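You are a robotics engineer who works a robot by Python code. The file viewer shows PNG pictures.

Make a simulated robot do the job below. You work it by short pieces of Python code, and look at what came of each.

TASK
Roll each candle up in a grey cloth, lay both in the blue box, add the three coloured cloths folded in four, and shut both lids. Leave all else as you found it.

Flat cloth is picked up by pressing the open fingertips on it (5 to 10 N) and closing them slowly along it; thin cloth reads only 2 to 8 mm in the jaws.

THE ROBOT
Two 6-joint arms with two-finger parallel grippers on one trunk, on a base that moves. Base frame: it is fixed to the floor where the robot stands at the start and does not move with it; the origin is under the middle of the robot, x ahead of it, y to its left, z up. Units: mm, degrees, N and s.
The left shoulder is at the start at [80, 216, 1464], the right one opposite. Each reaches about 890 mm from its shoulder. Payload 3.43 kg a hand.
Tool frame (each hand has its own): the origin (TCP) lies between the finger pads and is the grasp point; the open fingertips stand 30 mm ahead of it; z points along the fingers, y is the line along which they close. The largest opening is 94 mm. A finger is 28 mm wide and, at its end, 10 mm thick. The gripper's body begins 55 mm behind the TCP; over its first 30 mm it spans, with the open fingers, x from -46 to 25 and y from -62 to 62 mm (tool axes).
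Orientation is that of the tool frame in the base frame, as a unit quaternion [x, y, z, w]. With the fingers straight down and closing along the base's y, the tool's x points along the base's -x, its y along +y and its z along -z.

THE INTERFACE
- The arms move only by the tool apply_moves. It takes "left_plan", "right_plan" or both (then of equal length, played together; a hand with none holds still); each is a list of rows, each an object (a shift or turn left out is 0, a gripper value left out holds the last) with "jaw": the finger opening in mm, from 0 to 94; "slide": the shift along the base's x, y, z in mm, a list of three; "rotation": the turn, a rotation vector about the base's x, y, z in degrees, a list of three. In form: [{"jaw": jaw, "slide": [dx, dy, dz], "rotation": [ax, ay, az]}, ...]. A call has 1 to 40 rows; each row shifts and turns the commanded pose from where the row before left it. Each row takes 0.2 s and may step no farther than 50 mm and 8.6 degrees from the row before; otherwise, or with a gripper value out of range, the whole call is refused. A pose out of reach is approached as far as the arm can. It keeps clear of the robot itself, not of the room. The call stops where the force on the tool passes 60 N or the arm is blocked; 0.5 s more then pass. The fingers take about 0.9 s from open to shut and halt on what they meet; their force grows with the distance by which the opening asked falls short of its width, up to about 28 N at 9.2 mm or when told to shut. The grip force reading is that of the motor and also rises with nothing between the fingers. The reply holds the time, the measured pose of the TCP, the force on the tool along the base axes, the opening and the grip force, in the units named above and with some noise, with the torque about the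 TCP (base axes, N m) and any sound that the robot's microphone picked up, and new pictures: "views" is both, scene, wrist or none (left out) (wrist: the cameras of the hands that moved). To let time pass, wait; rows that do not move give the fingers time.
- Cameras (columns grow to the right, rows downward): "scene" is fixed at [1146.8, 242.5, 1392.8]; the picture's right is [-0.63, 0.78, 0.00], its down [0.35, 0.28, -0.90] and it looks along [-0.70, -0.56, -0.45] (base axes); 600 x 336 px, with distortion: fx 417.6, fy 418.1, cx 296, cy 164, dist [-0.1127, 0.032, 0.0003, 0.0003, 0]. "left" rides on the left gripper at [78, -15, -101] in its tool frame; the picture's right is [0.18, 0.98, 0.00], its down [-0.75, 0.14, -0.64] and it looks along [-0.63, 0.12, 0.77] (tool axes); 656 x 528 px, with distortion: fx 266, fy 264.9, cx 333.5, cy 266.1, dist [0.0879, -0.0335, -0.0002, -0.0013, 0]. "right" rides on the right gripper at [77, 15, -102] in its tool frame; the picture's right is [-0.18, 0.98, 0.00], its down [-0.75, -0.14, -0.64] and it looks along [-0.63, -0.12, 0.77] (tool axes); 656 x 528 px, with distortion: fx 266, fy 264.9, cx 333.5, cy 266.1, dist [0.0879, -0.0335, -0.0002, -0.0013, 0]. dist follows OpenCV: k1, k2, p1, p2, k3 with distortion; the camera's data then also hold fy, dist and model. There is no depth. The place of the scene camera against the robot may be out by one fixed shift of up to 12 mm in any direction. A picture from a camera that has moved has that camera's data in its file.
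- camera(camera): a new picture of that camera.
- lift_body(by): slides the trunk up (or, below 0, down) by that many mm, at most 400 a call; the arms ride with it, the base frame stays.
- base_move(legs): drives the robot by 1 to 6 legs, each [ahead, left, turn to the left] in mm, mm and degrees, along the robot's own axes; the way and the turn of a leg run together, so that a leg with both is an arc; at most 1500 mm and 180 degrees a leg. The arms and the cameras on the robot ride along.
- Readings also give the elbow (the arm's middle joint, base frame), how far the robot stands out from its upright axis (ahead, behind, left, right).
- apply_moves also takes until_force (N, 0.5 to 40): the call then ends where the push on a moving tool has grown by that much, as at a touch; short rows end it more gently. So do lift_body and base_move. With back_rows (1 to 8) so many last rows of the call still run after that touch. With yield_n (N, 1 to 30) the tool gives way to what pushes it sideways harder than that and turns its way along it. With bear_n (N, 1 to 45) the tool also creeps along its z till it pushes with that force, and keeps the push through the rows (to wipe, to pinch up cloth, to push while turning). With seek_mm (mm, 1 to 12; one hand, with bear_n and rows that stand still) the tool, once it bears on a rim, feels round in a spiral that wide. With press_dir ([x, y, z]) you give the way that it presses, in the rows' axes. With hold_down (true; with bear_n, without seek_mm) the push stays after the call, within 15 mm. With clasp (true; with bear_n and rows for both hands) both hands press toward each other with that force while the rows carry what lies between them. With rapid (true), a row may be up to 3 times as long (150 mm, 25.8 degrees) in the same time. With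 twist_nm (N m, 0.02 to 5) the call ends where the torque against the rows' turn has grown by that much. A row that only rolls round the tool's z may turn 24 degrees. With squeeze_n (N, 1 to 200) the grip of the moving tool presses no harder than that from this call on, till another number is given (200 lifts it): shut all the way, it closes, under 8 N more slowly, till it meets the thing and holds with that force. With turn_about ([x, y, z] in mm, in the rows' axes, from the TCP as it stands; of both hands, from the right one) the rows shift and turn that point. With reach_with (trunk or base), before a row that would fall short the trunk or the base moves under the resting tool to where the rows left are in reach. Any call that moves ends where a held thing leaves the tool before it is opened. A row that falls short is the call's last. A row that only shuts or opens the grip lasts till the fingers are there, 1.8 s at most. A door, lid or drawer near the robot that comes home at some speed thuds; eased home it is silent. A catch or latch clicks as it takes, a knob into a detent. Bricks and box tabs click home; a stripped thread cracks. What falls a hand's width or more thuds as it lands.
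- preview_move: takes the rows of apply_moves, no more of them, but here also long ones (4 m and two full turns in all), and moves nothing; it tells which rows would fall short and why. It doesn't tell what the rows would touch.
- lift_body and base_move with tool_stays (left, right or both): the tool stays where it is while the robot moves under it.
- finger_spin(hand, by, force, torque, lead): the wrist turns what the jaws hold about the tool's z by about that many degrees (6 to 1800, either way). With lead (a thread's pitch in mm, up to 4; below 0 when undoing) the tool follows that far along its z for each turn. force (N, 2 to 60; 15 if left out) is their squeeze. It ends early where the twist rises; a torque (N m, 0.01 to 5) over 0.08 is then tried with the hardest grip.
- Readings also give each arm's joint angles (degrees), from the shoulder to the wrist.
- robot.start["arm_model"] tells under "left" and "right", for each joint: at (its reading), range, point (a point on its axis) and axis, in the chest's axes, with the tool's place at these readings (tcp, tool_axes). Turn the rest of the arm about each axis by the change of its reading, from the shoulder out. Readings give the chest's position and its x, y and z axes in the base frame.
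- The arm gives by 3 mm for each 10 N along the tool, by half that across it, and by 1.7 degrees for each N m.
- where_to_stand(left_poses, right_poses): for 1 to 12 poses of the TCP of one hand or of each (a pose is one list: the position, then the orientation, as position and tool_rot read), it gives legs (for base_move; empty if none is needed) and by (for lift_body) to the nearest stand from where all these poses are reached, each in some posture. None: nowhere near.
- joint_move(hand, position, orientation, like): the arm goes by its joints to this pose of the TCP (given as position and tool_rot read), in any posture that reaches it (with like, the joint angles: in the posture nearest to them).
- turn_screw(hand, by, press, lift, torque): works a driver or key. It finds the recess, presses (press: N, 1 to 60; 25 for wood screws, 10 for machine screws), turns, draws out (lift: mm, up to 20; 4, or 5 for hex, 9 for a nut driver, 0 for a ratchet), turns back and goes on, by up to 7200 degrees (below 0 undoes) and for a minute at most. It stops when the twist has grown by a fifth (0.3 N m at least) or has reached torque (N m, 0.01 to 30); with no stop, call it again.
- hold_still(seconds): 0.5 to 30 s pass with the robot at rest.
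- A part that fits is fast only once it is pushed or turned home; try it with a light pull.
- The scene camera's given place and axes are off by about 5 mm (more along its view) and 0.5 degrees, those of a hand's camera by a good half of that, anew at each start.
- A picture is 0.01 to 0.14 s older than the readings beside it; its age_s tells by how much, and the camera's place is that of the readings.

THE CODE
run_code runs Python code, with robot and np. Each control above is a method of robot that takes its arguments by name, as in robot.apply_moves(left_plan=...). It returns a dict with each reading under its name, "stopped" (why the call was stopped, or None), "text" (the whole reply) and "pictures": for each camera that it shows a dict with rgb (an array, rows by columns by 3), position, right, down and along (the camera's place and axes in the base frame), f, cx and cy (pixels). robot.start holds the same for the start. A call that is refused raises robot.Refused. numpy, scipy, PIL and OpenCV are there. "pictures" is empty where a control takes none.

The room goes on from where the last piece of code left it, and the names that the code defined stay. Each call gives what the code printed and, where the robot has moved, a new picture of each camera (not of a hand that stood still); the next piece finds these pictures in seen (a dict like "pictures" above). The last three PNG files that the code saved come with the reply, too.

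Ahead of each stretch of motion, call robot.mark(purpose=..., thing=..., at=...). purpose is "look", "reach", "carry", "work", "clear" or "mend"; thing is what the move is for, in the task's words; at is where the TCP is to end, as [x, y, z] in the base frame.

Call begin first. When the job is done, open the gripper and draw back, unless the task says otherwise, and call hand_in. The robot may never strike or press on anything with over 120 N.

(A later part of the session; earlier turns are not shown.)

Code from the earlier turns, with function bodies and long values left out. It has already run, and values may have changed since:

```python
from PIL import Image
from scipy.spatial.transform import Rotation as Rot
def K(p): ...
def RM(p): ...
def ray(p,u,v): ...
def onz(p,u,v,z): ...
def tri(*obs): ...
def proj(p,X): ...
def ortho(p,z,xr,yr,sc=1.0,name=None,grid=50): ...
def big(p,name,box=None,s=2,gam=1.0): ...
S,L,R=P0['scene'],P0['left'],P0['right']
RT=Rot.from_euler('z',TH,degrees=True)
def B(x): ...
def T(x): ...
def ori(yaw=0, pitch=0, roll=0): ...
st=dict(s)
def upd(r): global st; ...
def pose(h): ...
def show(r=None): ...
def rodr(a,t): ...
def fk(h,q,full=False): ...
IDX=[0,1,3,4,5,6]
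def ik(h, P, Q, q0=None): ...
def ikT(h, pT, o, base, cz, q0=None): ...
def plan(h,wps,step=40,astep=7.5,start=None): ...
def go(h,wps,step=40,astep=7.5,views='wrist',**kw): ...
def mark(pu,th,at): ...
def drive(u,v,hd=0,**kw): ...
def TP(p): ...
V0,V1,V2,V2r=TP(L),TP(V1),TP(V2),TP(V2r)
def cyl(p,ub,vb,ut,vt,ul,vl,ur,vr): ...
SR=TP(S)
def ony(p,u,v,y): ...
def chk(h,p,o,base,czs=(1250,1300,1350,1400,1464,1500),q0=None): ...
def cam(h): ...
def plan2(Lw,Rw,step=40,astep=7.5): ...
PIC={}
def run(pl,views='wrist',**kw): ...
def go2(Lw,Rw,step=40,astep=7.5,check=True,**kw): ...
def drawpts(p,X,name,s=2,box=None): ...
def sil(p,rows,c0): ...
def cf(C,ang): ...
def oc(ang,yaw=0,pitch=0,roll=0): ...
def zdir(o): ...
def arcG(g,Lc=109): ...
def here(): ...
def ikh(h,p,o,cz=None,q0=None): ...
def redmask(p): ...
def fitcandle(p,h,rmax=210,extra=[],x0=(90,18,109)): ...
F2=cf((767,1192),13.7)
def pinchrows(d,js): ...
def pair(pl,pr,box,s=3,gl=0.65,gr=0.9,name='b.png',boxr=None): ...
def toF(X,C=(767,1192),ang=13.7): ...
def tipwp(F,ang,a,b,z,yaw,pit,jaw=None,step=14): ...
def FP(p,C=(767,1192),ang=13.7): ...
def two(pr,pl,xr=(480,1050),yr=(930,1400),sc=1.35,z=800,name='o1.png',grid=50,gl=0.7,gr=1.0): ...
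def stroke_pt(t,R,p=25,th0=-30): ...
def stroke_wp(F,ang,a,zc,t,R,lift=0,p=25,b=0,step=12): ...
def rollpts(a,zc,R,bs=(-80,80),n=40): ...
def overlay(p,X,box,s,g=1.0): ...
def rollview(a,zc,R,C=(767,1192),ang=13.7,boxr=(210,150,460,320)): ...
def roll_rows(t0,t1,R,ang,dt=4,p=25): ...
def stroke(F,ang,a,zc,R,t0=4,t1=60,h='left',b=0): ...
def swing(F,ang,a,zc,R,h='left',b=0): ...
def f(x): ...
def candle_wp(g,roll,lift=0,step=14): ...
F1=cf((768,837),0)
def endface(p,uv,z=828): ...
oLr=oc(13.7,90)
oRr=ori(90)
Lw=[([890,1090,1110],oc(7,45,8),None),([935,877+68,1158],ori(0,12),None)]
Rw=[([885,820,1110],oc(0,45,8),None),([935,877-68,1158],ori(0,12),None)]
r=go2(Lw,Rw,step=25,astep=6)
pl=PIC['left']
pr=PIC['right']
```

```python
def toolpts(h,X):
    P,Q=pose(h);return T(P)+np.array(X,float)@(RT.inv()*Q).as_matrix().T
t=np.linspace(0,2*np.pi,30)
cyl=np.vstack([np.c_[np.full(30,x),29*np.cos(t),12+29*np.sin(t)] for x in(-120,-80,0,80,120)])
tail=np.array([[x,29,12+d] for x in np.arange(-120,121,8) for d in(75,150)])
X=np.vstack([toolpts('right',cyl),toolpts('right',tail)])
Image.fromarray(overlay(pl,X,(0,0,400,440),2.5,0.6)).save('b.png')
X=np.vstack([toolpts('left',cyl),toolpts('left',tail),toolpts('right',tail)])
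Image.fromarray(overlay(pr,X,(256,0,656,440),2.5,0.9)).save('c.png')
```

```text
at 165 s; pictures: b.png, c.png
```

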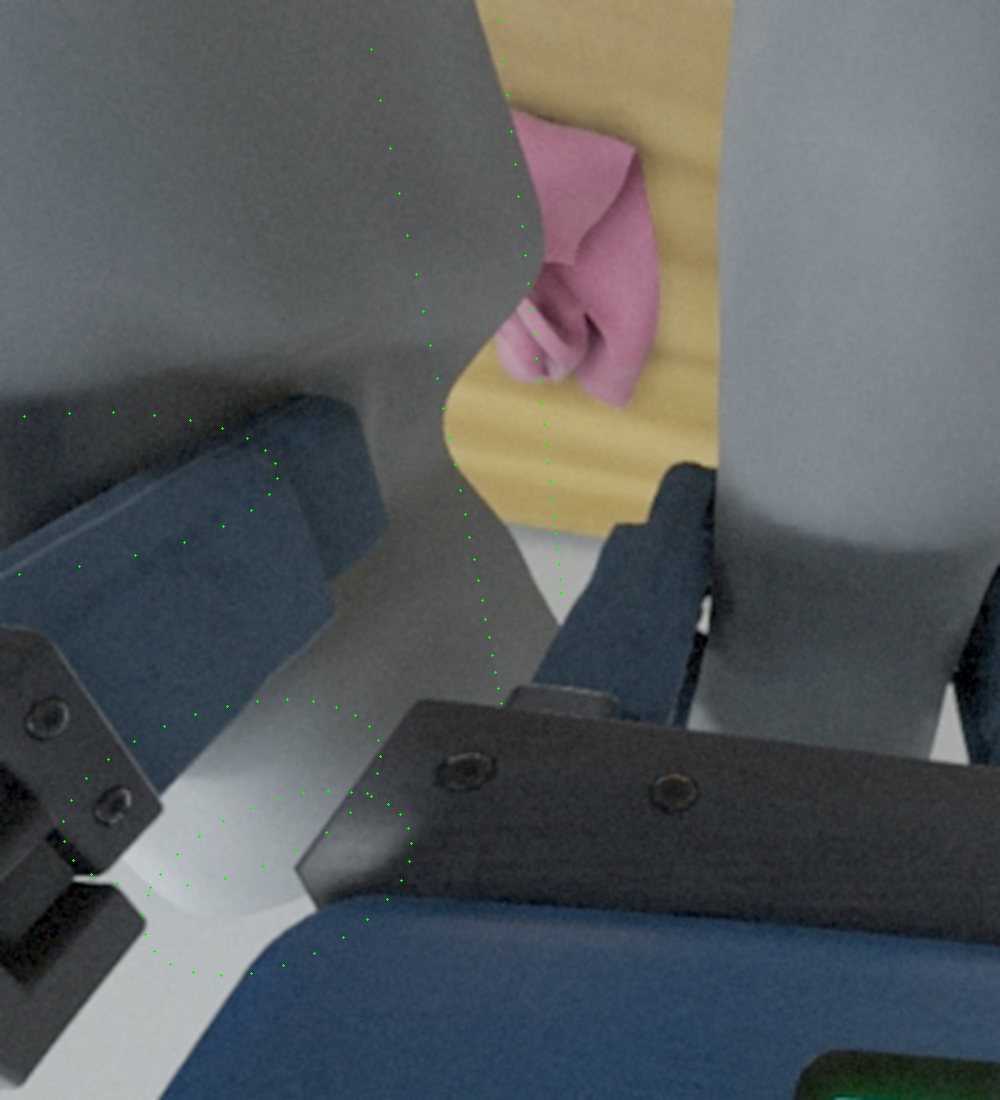

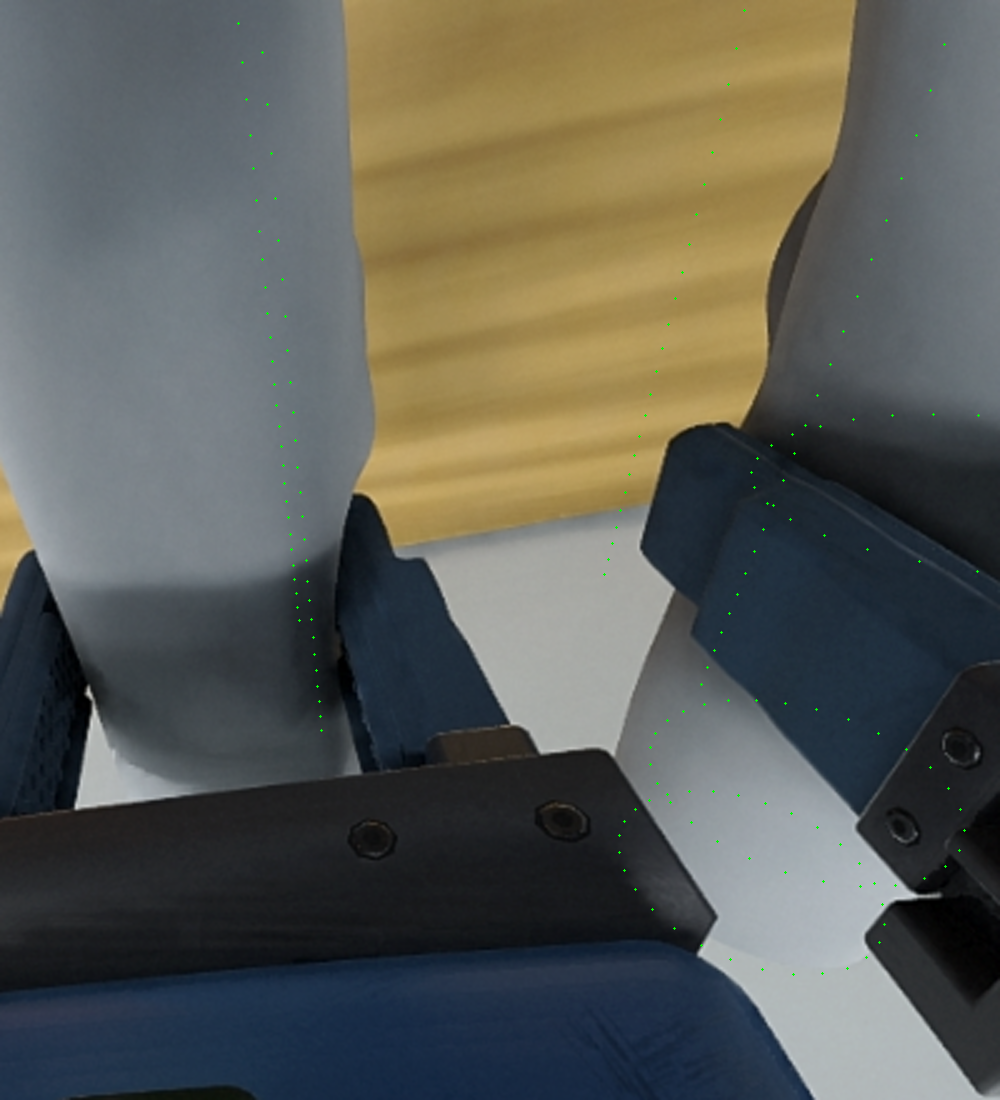

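```python
r=go2([([958,877+68,1180],ori(0,8),None)],[([958,877-68,1180],ori(0,8),None)],step=14,views='none')
r=drive(295,100)
for k in('left','right','scene'): PIC[k]=cam(k)
```

```text
t 165.6 stopped None
  left T [ 958.   944.1 1180.2] z [ 0.14  0.   -0.99] y [-0.  1.  0.] F [-0.5 -0.  -3.2] w 55.6 g 26.9 q [-15.0, 42.4, 0.0, 76.8, -2.7, -111.2, 14.0]
  right T [ 959.2  809.1 1179.3] z [ 0.14  0.   -0.99] y [-0.  1.  0.] F [-0.2 -0.5 -2.3] w 57.4 g 27.7 q [-15.3, 42.8, 0.0, 75.8, -2.3, -110.6, 14.1]
  base T [297.1 877.4] -0.2 chest z 1503.8
t 188.7 stopped None
  left T [ 958.7  161.1 1180.7] z [ 0.15  0.01 -0.99] y [-0.01  1.    0.01] F [-0.4 -0.8 -2.5] w 55.6 g 26.4 q [-14.9, 42.4, 0.0, 76.9, -2.7, -111.1, 14.0]
  right T [ 961.    25.3 1179.5] z [ 0.14  0.   -0.99] y [-0.01  1.   -0.  ] F [-0.6 -1.1 -1.9] w 57.4 g 27.7 q [-15.4, 42.8, 0.0, 76.0, -2.4, -110.6, 14.1]
  base T [300.3  86.5] 0.5 chest z 1503.8
at 189 s; pictures: scene, right, left
```

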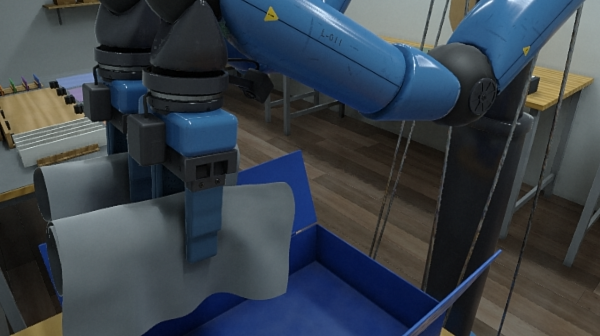

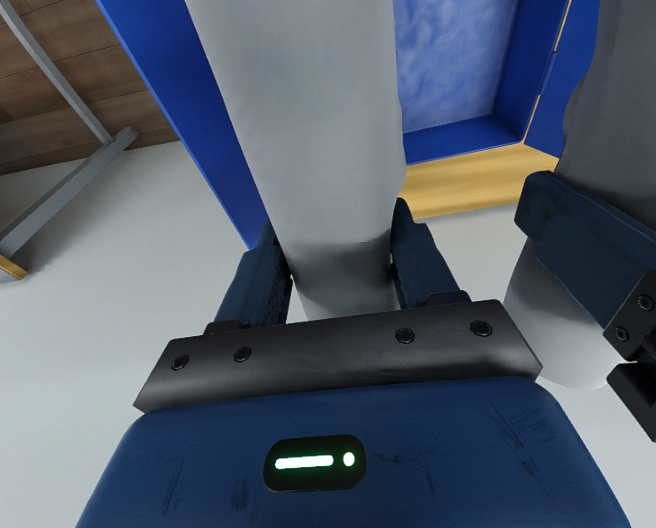

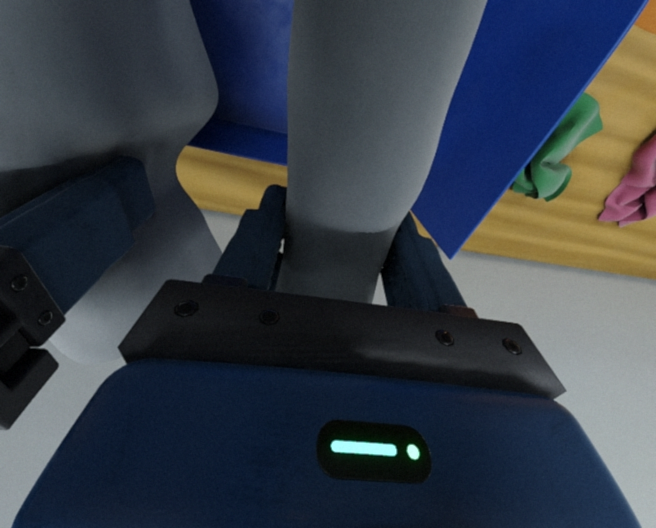

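```python
pr,pl,ps=PIC['right'],PIC['left'],PIC['scene']
print('floor far-left',onz(pr,493,114,803).round(),'rim far-left',onz(pr,523,142.5,900).round(),tri((pr,523,142.5),(V1,335,268)))
print('rim far',onz(pr,410,164,900).round(),onz(pl,190,145,900).round(),onz(pl,285,164,900).round())
print('left lid far tip',onz(pl,450,259,1045).round(),'right lid far tip',onz(pr,248,249,1045).round(),tri((pr,248,249),(TP(S),40,246)))
print('near right rim',onz(V0,115.5,66,900).round(),onz(SR,317,224.5,900).round())
for cz in(1400,1370,1340): print(ikh('left',[935,188,842],ori(0,0),cz),ikh('right',[935,55,842],ori(0,0),cz))
```

```text
floor far-left [1077.  272.  803.] rim far-left [1079.  273.  900.] (array([1080.8,  273.5,  894.6]), [2.8, 2.8])
rim far [1079.  125.  900.] [1075.  -22.  900.] [1074.  106.  900.]
left lid far tip [1074.  324. 1045.] right lid far tip [1068.  -89. 1045.] (array([1063.9,  -87.1, 1050.7]), [1.1, 1.1])
near right rim [599. -37. 900.] [588. -50. 900.]
(array([-12.2,  41.2,   0. ,  36.2,   0. , -77.4,  11.7]), 0.0) (array([-17.8,  48.2,   0. ,  22.6,   0. , -70.8,  18.3]), 0.0)
(array([-12.2,  38.7,   0. ,  46.5,   0. , -85.2,  11.7]), 0.0) (array([-17.8,  42.9,   0. ,  38.7,   0. , -81.6,  18.3]), 0.0)
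(array([-12.2,  37.5,   0. ,  54. ,   0. , -91.5,  11.7]), 0.0) (array([-17.8,  41.1,   0. ,  47.6,   0. , -88.7,  18.3]), 0.0)
at 189 s; pictures: none, as the robot has not moved
```

```python
mark('carry','rolled candles',[930,202,845])
r=upd(robot.lift_body(by=-130)); show(r)
r=go2([([935,158,985],ori(0,3),None),([930,157,912],ori(0,0),None)],[([935,23,985],ori(0,3),None),([930,22,912],ori(0,0),None)],step=25,views='both')
big(PIC['scene'],'b.png',(0,120,400,336),3,0.7)
```

```text
t 191.2 stopped None
  left T [ 958.1  161.1 1051. ] z [ 0.15  0.01 -0.99] y [-0.01  1.    0.01] F [-0.8 -0.4 -3.4] w 55.6 g 27.3 q [-14.9, 42.4, 0.0, 77.0, -2.7, -111.3, 14.0]
  right T [ 960.9   25.8 1050.8] z [ 0.15  0.   -0.99] y [-0.01  1.   -0.  ] F [ 1.2 -1.5 -2.6] w 57.4 g 28.2 q [-15.4, 42.9, 0.0, 76.1, -2.4, -110.8, 14.1]
  base T [300.4  86.6] 0.5 chest z 1373.3
t 193.1 stopped None
  left T [930.1 156.8 911.9] z [ 0. -0. -1.] y [-0.  1. -0.] F [-0.5 -0.4 -1.5] w 55.6 g 26.6 q [-15.2, 37.3, 0.0, 61.2, 0.0, -98.3, 14.7]
  right T [929.3  21.5 911.2] z [ 0. -0. -1.] y [ 0.  1. -0.] F [-0.8 -1.  -2.9] w 57.4 g 27.7 q [-15.1, 36.8, 0.0, 61.9, -0.1, -98.6, 15.6]
  base T [300.4  86.6] 0.5 chest z 1373.3
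at 194 s; pictures: scene, right, left, b.png
```

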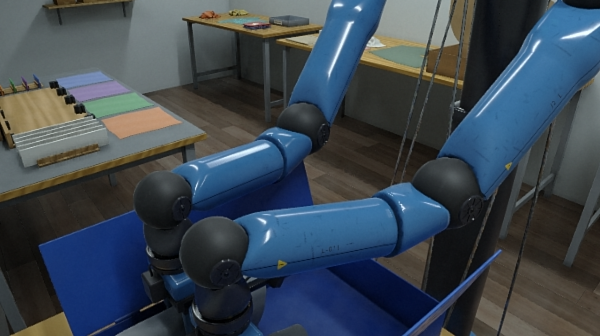

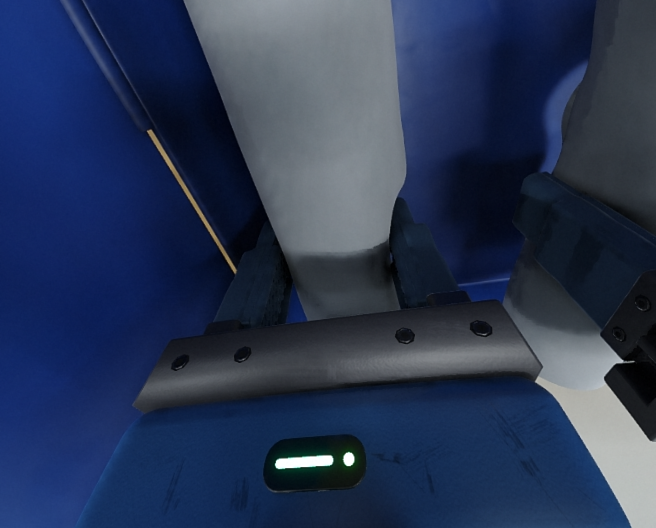

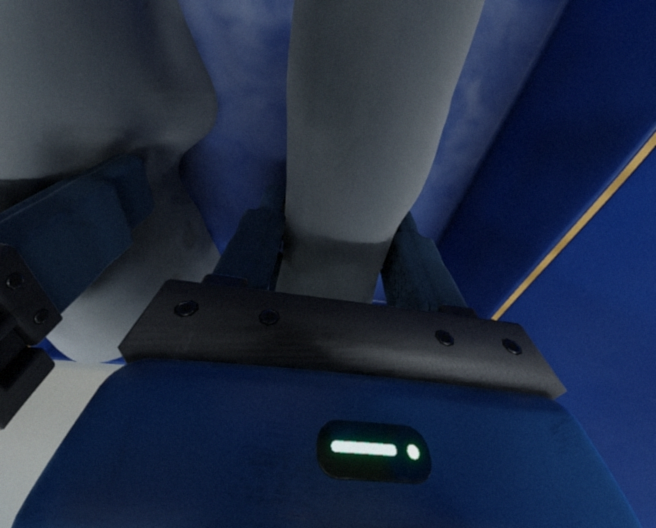

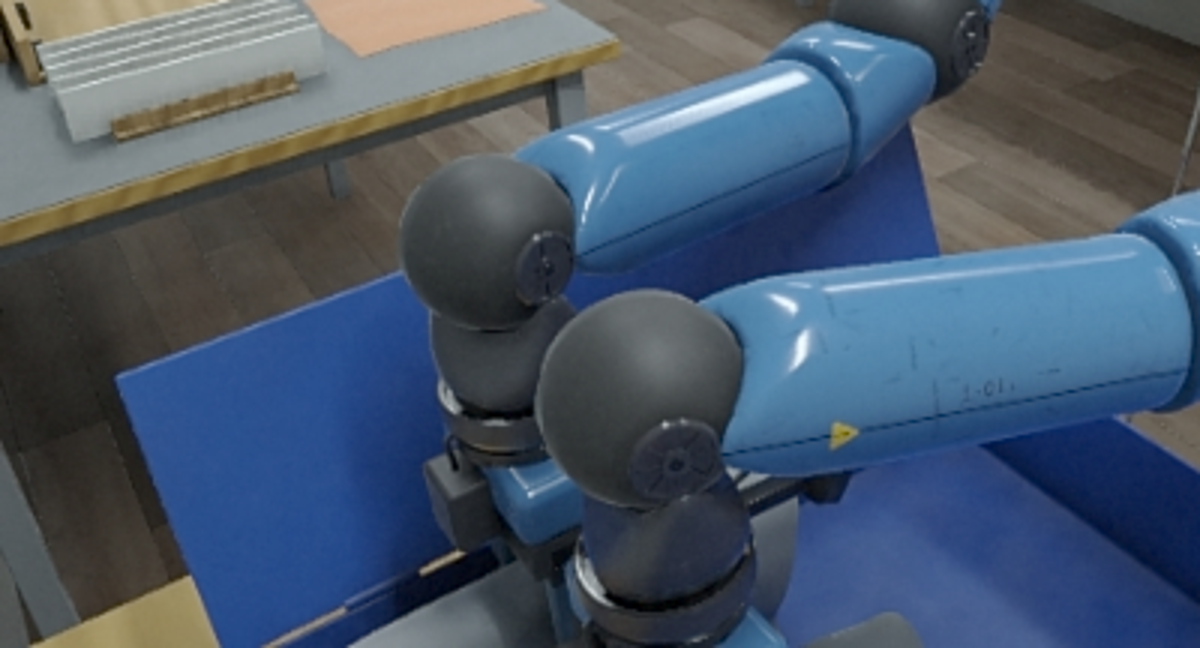

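```python
LID=[np.linspace([599,324,1046],[1077,324,1046],40),np.linspace([599,-87,1048],[1070,-87,1048],40),np.linspace([599,324,1046],[599,272,900],12),np.linspace([599,-87,1048],[599,-38,900],12)]
LID=np.vstack(LID)
def armclear(h,p,o,base=None,cz=None,q0=None):
    base=base or here();cz=cz or st['chest position'][2]
    q,e=ikT(h,p,o,base,cz,q0);_,_,pts=fk(h,q,True)
    Rb=Rot.from_euler('z',base[2] if len(base)>2 else 0,degrees=True);P=Rb.apply(np.array(pts))+[base[0],base[1],cz]
    S_=np.vstack([np.linspace(P[a],P[b],15) for a,b in((1,2),(2,3),(3,4),(4,5),(5,6))])
    d=np.linalg.norm(S_[:,None]-LID[None],axis=2).min()
    return dict(err=e,clear=round(float(d)),elbow=P[3].round().tolist(),q=q[IDX].round().tolist())
print(T(st['right_elbow']),T(st['left_elbow']))
for v,z in((22,912),(30,885),(55,865),(67,845)): print(armclear('right',[930,v,z],ori()),armclear('left',[930,v+135,z],ori())['clear'])
Rw=[([930,v,z],ori(),None,9) for v,z in((25,890),(38,876),(56,866),(66,853),(67,848))]
Lw=[([930,v+135,z],ori(),None,9) for v,z in((25,890),(38,876),(56,866),(66,853),(67,848))]
r=go2(Lw,Rw,views='wrist')
```

```text
[ 619.98514833  -64.61745777 1106.        ] [ 619.69270035  237.6025192  1108.        ]
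{'err': 0.0, 'clear': 62, 'elbow': [622.0, -63.0, 1107.0], 'q': [-15.0, 37.0, 61.0, 0.0, -98.0, 15.0]} 107
{'err': 0.0, 'clear': 63, 'elbow': [623.0, -59.0, 1110.0], 'q': [-16.0, 38.0, 55.0, 0.0, -93.0, 16.0]} 102
{'err': 0.0, 'clear': 78, 'elbow': [631.0, -45.0, 1121.0], 'q': [-18.0, 40.0, 47.0, 0.0, -88.0, 18.0]} 90
{'err': 0.0, 'clear': 87, 'elbow': [639.0, -37.0, 1132.0], 'q': [-19.0, 43.0, 39.0, 0.0, -82.0, 20.0]} 83
t 197.4 stopped None
  left T [929.5 202.6 848.8] z [ 0. -0. -1.] y [-0.  1. -0.] F [ 0.4 -1.8 -0.8] w 55.6 g 26.5 q [-10.6, 36.0, 0.0, 52.1, 0.0, -88.1, 10.1]
  right T [930.5  67.2 848. ] z [ 0. -0. -1.] y [ 0.  1. -0.] F [ 1.2 -1.  -1.2] w 57.4 g 28.1 q [-19.4, 42.4, 0.0, 40.4, -0.2, -82.6, 19.9]
  base T [300.3  86.6] 0.5 chest z 1373.3
at 198 s; pictures: scene, right, left
```

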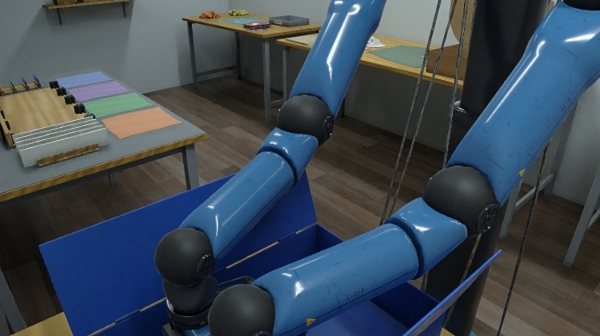

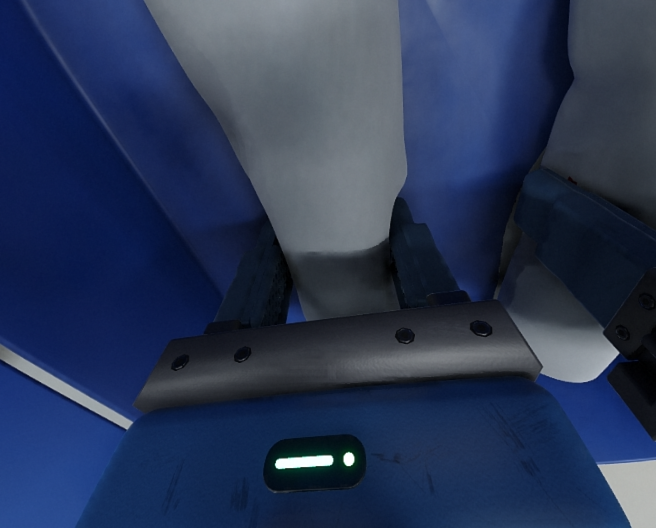

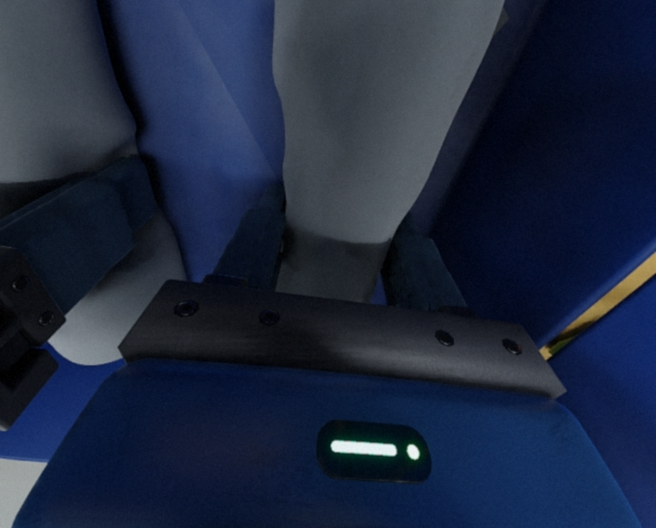

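```python
rows=[dict(slide=[0,0,-1.5])]*4
r=run({'left_plan':rows,'right_plan':rows},until_force=5,views='none')
```

```text
t 199.0 stopped stopped in row 4 (right hand): the force on the tool changed by as much as was asked; the commanded pose now lies on the row's line, as far along as the tool got
  left T [929.5 202.3 847. ] z [ 0. -0. -1.] y [-0.  1. -0.] F [ 0.2 -2.2 -0.5] w 55.6 g 26.7 q [-10.6, 36.2, 0.0, 51.5, 0.1, -87.6, 10.2]
  right T [931.1  67.  846.7] z [-0.  0. -1.] y [0. 1. 0.] F [-0.7 -0.7 -1. ] w 57.4 g 28.2 q [-19.2, 42.9, 0.0, 39.0, 0.2, -82.0, 19.7]
  base T [300.3  86.6] 0.5 chest z 1373.2
at 199 s; pictures: scene
```

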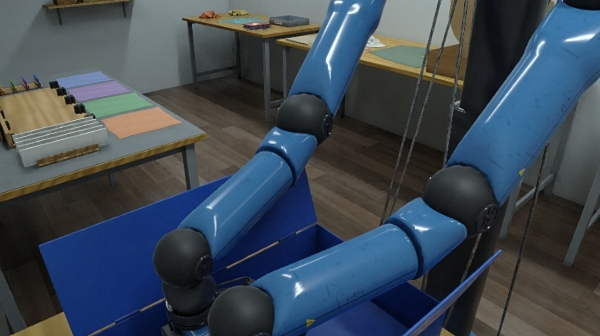

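```python
mark('clear','rolled candles',[930,202,975])
rows=[dict(slide=[0,0,-1.5]),dict(jaw=66),dict(jaw=80)]
r=run({'left_plan':rows,'right_plan':rows},views='none')
r=upd(robot.lift_body(by=130)); show(r)
for k in('left','right','scene'): PIC[k]=cam(k)
```

```text
t 201.4 stopped None
  left T [930.6 202.  844.4] z [-0. -0. -1.] y [-0.  1. -0.] F [-0.2 -1.7  0.8] w 79.6 g 0.0 q [-10.6, 36.7, 0.0, 50.0, 0.1, -86.8, 10.2]
  right T [930.1  67.  844.8] z [-0.  0. -1.] y [0. 1. 0.] F [ 0.9 -1.5  0.3] w 80.4 g 0.0 q [-19.2, 42.9, 0.0, 38.6, 0.3, -81.7, 19.7]
  base T [300.3  86.6] 0.5 chest z 1373.3
t 203.5 stopped None
  left T [930.3 201.5 974.4] z [-0. -0. -1.] y [ 0.  1. -0.] F [-0.9 -0.4  0.1] w 79.6 g 0.0 q [-10.7, 36.6, 0.0, 50.2, 0.1, -86.8, 10.2]
  right T [930.4  67.5 974.4] z [-0.  0. -1.] y [0. 1. 0.] F [-0.3 -0.7 -0.6] w 80.4 g 0.0 q [-19.2, 43.1, 0.0, 38.2, 0.3, -81.5, 19.8]
  base T [300.3  86.6] 0.5 chest z 1503.3
at 204 s; pictures: scene, right, left
```

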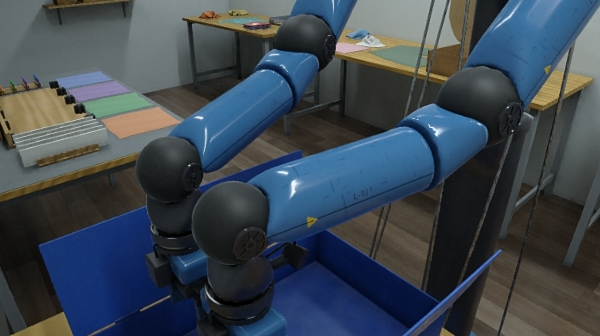

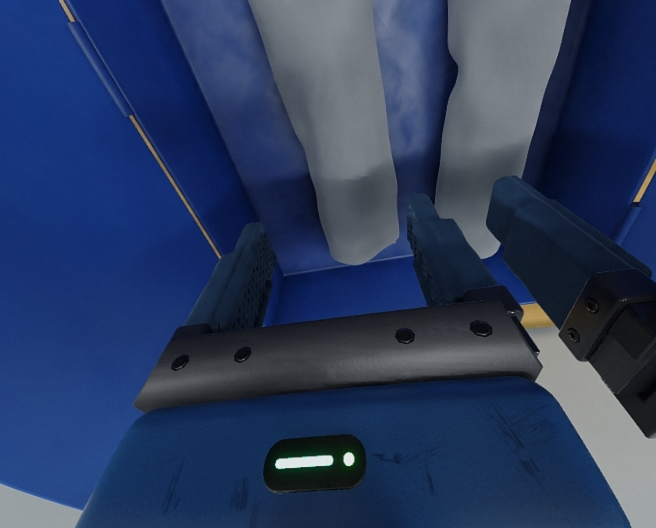

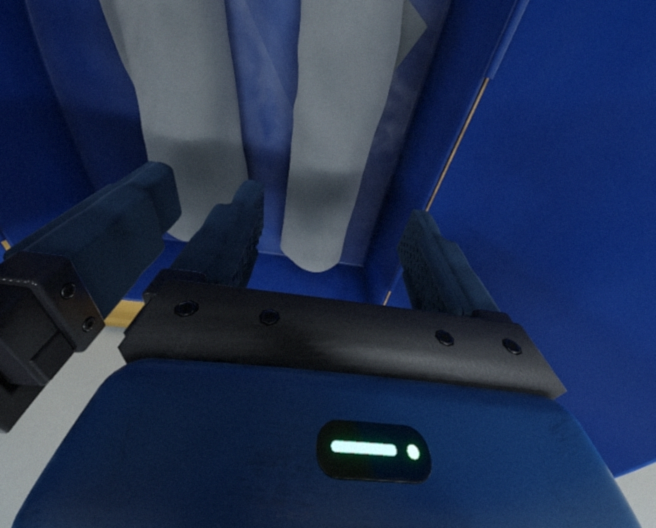

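```python
bv=here()[1]
Lw=[([900,185,1050],ori(-30,4),None),([850,bv+7,1125],ori(-90,14),44)]
Rw=[([900,30,1050],ori(30,4),None),([850,bv-165,1125],ori(90,14),44)]
print(armclear('left',*Lw[1][:2]),armclear('right',*Rw[1][:2]))
mark('reach','orange cloth',[720,455,831])
r=go2(Lw,Rw,step=35,astep=8,views='both')
BOXL,BOXR=PIC['left'],PIC['right']
```

```text
{'err': 0.0, 'clear': 184, 'elbow': [541.0, 222.0, 1188.0], 'q': [-27.0, 24.0, 98.0, -6.0, -109.0, -66.0]} {'err': 0.0, 'clear': 138, 'elbow': [523.0, -111.0, 1168.0], 'q': [-6.0, 17.0, 109.0, -2.0, -112.0, -84.0]}
t 206.5 stopped None
  left T [ 850.8   94.5 1125.1] z [ 0.24 -0.   -0.97] y [ 0.97 -0.    0.24] F [-0.9 -0.3  1.9] w 43.6 g 0.0 q [-26.5, 23.9, 0.0, 98.1, -6.5, -109.1, -67.0]
  right T [ 849.6  -79.2 1125.2] z [ 0.24  0.   -0.97] y [-0.97  0.   -0.24] F [ 0.8 -0.3  2.3] w 44.4 g 0.0 q [-6.4, 17.1, 0.0, 108.9, -1.6, -112.1, -83.8]
  base T [300.3  86.6] 0.5 chest z 1503.3
at 207 s; pictures: scene, right, left
```

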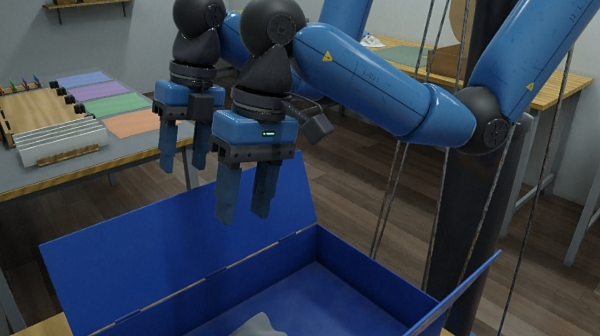

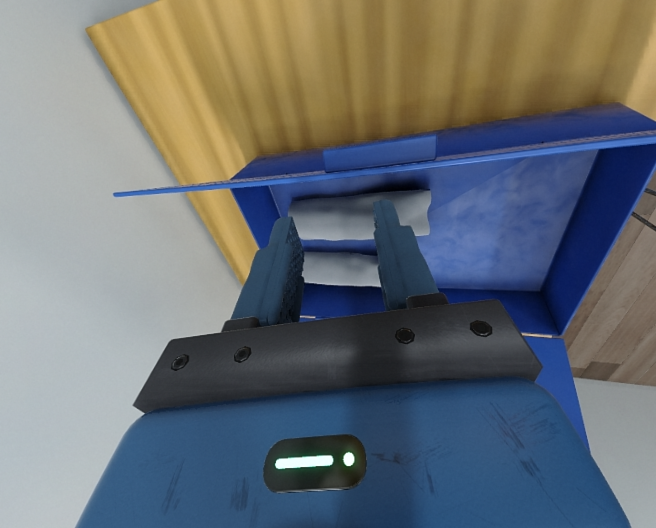

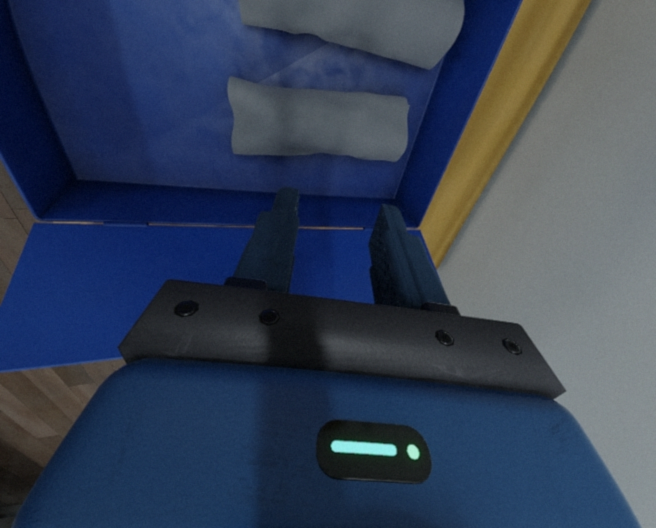

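```python
r=drive(275,635)
for k in('left','right'): PIC[k]=cam(k)
two(PIC['right'],PIC['left'],(520,1200),(330,900),1.15,z=801)
```

```text
t 210.5 stopped None
  left T [ 823.7  615.3 1125.7] z [ 0.24 -0.   -0.97] y [ 0.97 -0.    0.24] F [-0.3 -0.3 -0.5] w 43.6 g 0.0 q [-26.5, 24.0, 0.0, 98.1, -6.4, -109.2, -66.9]
  right T [ 822.1  442.  1125.7] z [ 0.25 -0.   -0.97] y [-0.97  0.   -0.25] F [ 0.7 -0.5  0.8] w 44.4 g 0.1 q [-6.5, 17.0, 0.0, 109.0, -1.8, -111.9, -83.8]
  base T [273.3 607.5] 0.5 chest z 1503.4
at 210 s; pictures: scene, right, left, o1.png
```

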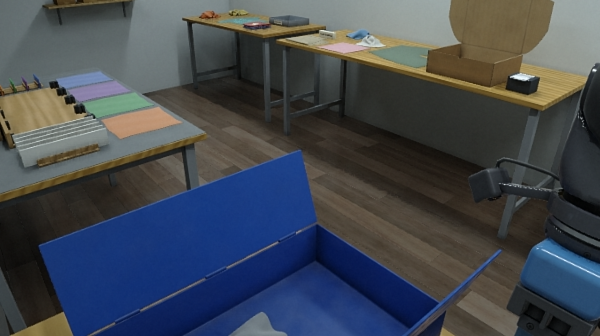

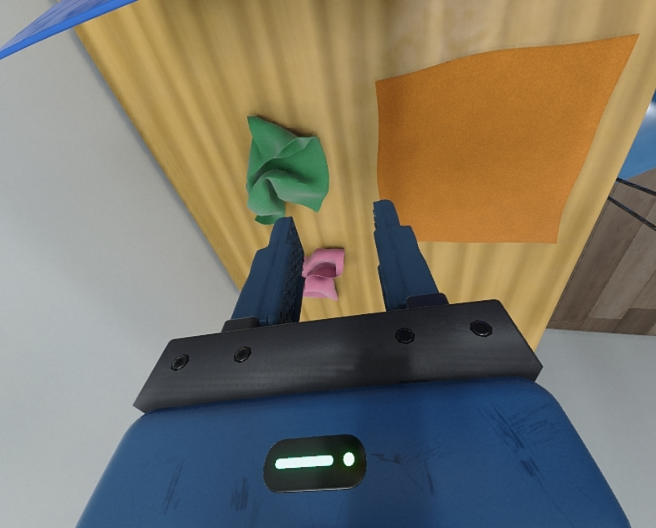

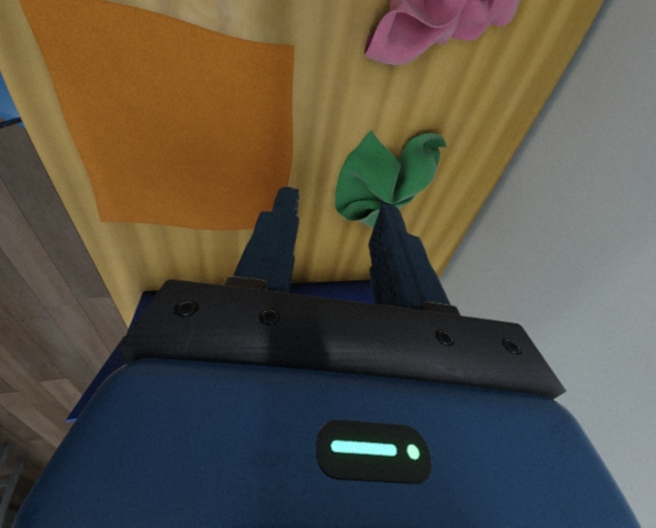

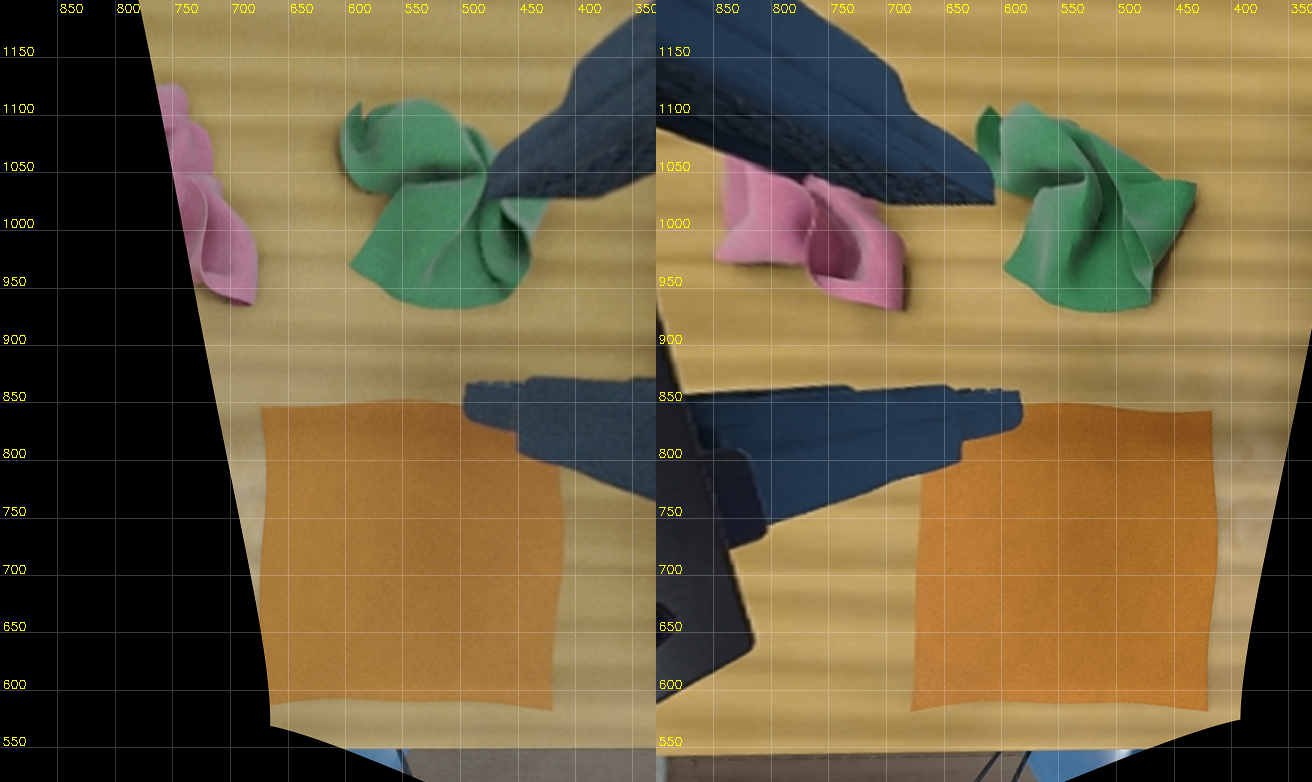

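```python
def pinch(hands,j0=44,force=7,pre=4,views='wrist',dj=5.5):
    js=[j0]*pre+[float(j) for j in np.arange(j0-dj,7,-dj)]+[0,0,0]
    rows=[dict(jaw=j) for j in js]
    return run({h+'_plan':rows for h in hands},bear_n=force,views=views)
print(armclear('right',[717,460,831],ori(90)))
mark('reach','orange cloth',[717,460,833])
r=go2([([745,626,950],ori(-90,3),None),([717,628,855],ori(-90),None,30),([717,628,833],ori(-90),None,12)],[([745,458,950],ori(90,3),None),([717,460,855],ori(90),None,30),([717,460,833],ori(90),None,12)],step=42)
two(PIC['right'],PIC['left'],(560,880),(380,710),2,z=801,grid=25)
```

```text
{'err': 0.0, 'clear': 114, 'elbow': [422.0, 405.0, 1146.0], 'q': [-10.0, 5.0, 72.0, 0.0, -77.0, -80.0]}
t 213.1 stopped None
  left T [716.6 627.1 832.9] z [ 0.  0. -1.] y [ 1. -0.  0.] F [-0.3  0.1  0. ] w 43.6 g 0.0 q [-28.6, 12.8, 0.0, 61.7, -0.2, -74.5, -61.8]
  right T [716.5 458.5 832.3] z [ 0.  0. -1.] y [-1. -0. -0.] F [-0.8 -0.4 -0.4] w 44.4 g 0.1 q [-10.3, 4.6, 0.0, 72.3, 0.0, -76.8, -79.5]
  base T [273.3 607.3] 0.5 chest z 1503.4
at 213 s; pictures: scene, right, left, o1.png
```

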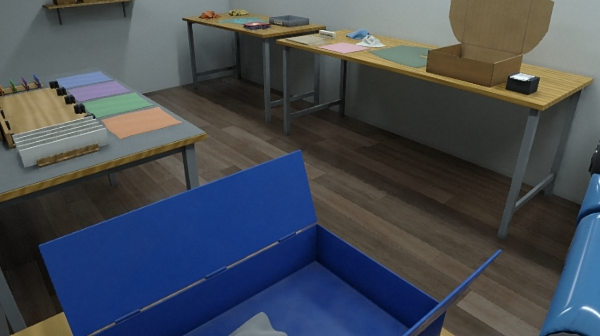

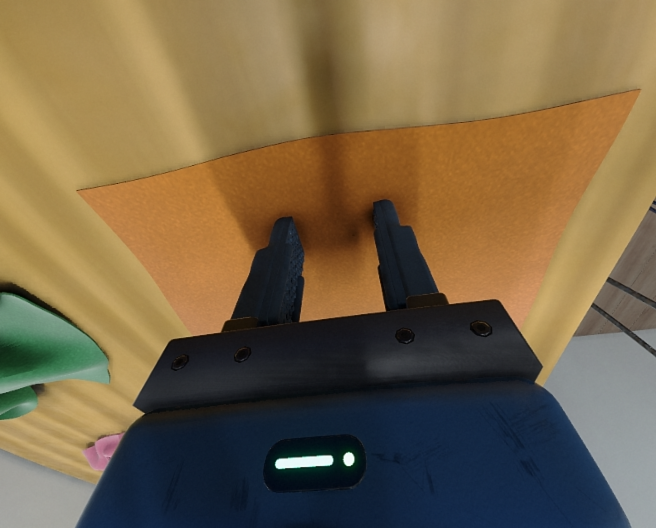

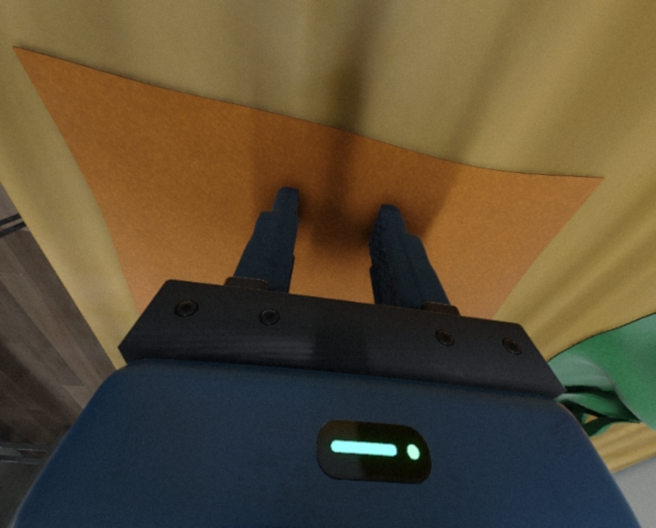

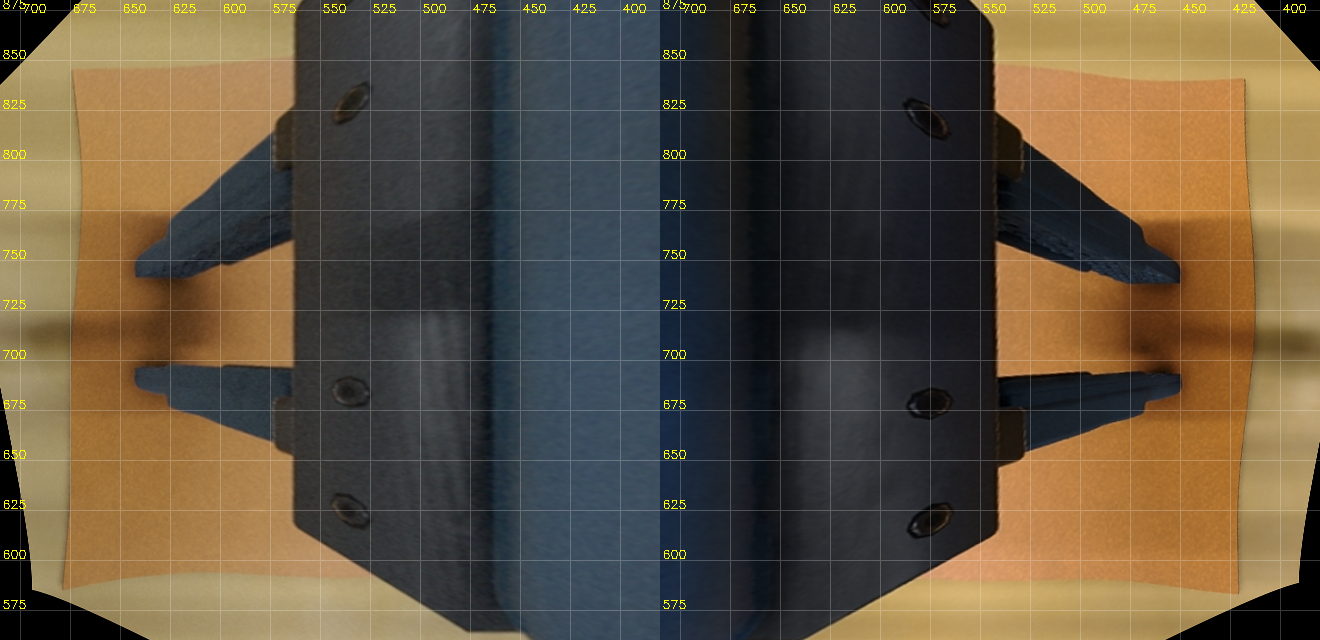

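```python
mark('work','orange cloth',[716,460,831])
r=pinch(['left','right'])
```

```text
t 227.2 stopped None
  left T [716.7 626.2 831.5] z [ 0.01 -0.   -1.  ] y [ 1.   -0.    0.01] F [-2.   0.2  6.7] w 2.5 g 6.6 q [-28.5, 13.1, 0.0, 60.9, 0.0, -73.8, -61.8]
  right T [716.4 459.1 831.5] z [ 0.  0. -1.] y [-1. -0. -0.] F [-0.7 -2.3  7. ] w 2.7 g 3.6 q [-10.4, 5.0, 0.0, 71.6, 0.0, -76.5, -79.4]
  base T [273.3 607.3] 0.5 chest z 1503.4
at 227 s; pictures: scene, right, left
```

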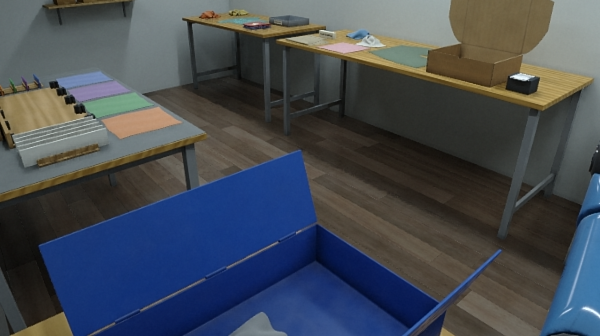

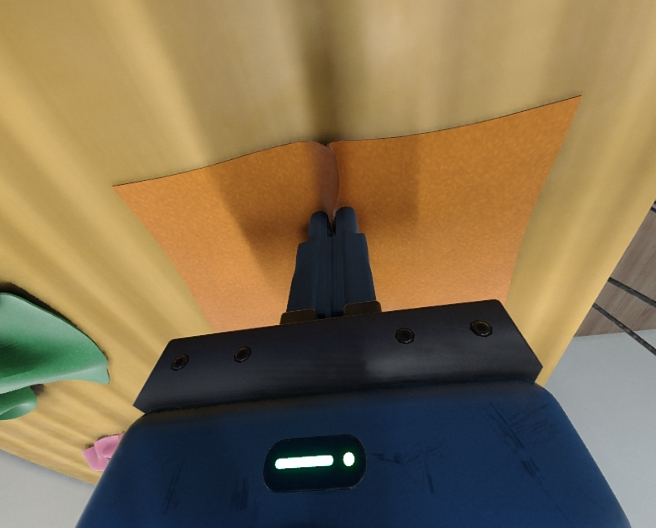

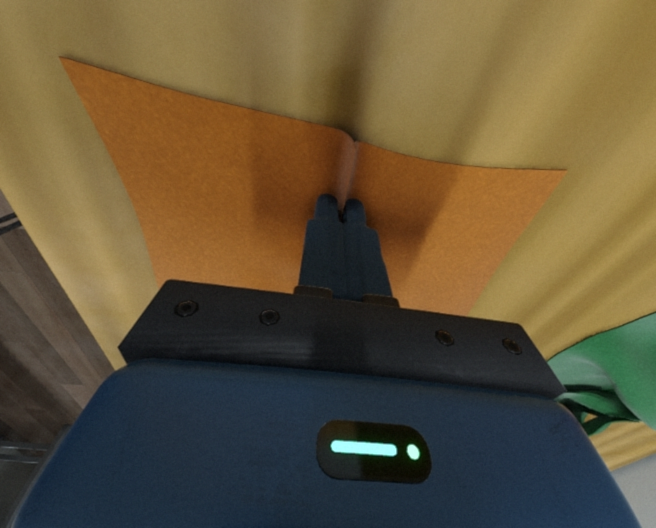

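```python
def pinch(hands,j0=44,force=7,pre=4,views='wrist',dj=5.5):
    js=[j0]*pre+[float(j) for j in np.arange(j0-dj,7,-dj)]+[0,0,0,0]
    rows=[dict(jaw=j,slide=[0.1*(-1)**i,0,0]) for i,j in enumerate(js)]
    return run({h+'_plan':rows for h in hands},bear_n=force,views=views)
mark('work','orange cloth',[775,460,965])
r=go2([([722,627,900],ori(-90),0),([775,628,965],ori(-90),0)],[([722,459,900],ori(90),0),([775,458,965],ori(90),0)],step=22)
pair(PIC['left'],PIC['right'],(200,20,470,320),2.4)
```

```text
t 229.2 stopped None
  left T [775.9 628.1 961.2] z [-0.01  0.   -1.  ] y [ 1.   -0.   -0.01] F [-0.5 -2.9 -0.1] w 2.5 g 6.4 q [-24.9, 17.9, 0.0, 78.2, 0.0, -96.3, -65.5]
  right T [776.  458.1 962.5] z [-0.  0. -1.] y [-1. -0.  0.] F [0.9 0.5 0.2] w 2.5 g 3.3 q [-8.7, 11.2, 0.0, 87.8, 0.2, -98.9, -81.1]
  base T [273.3 607.4] 0.5 chest z 1503.4
at 230 s; pictures: scene, right, left, b.png
```

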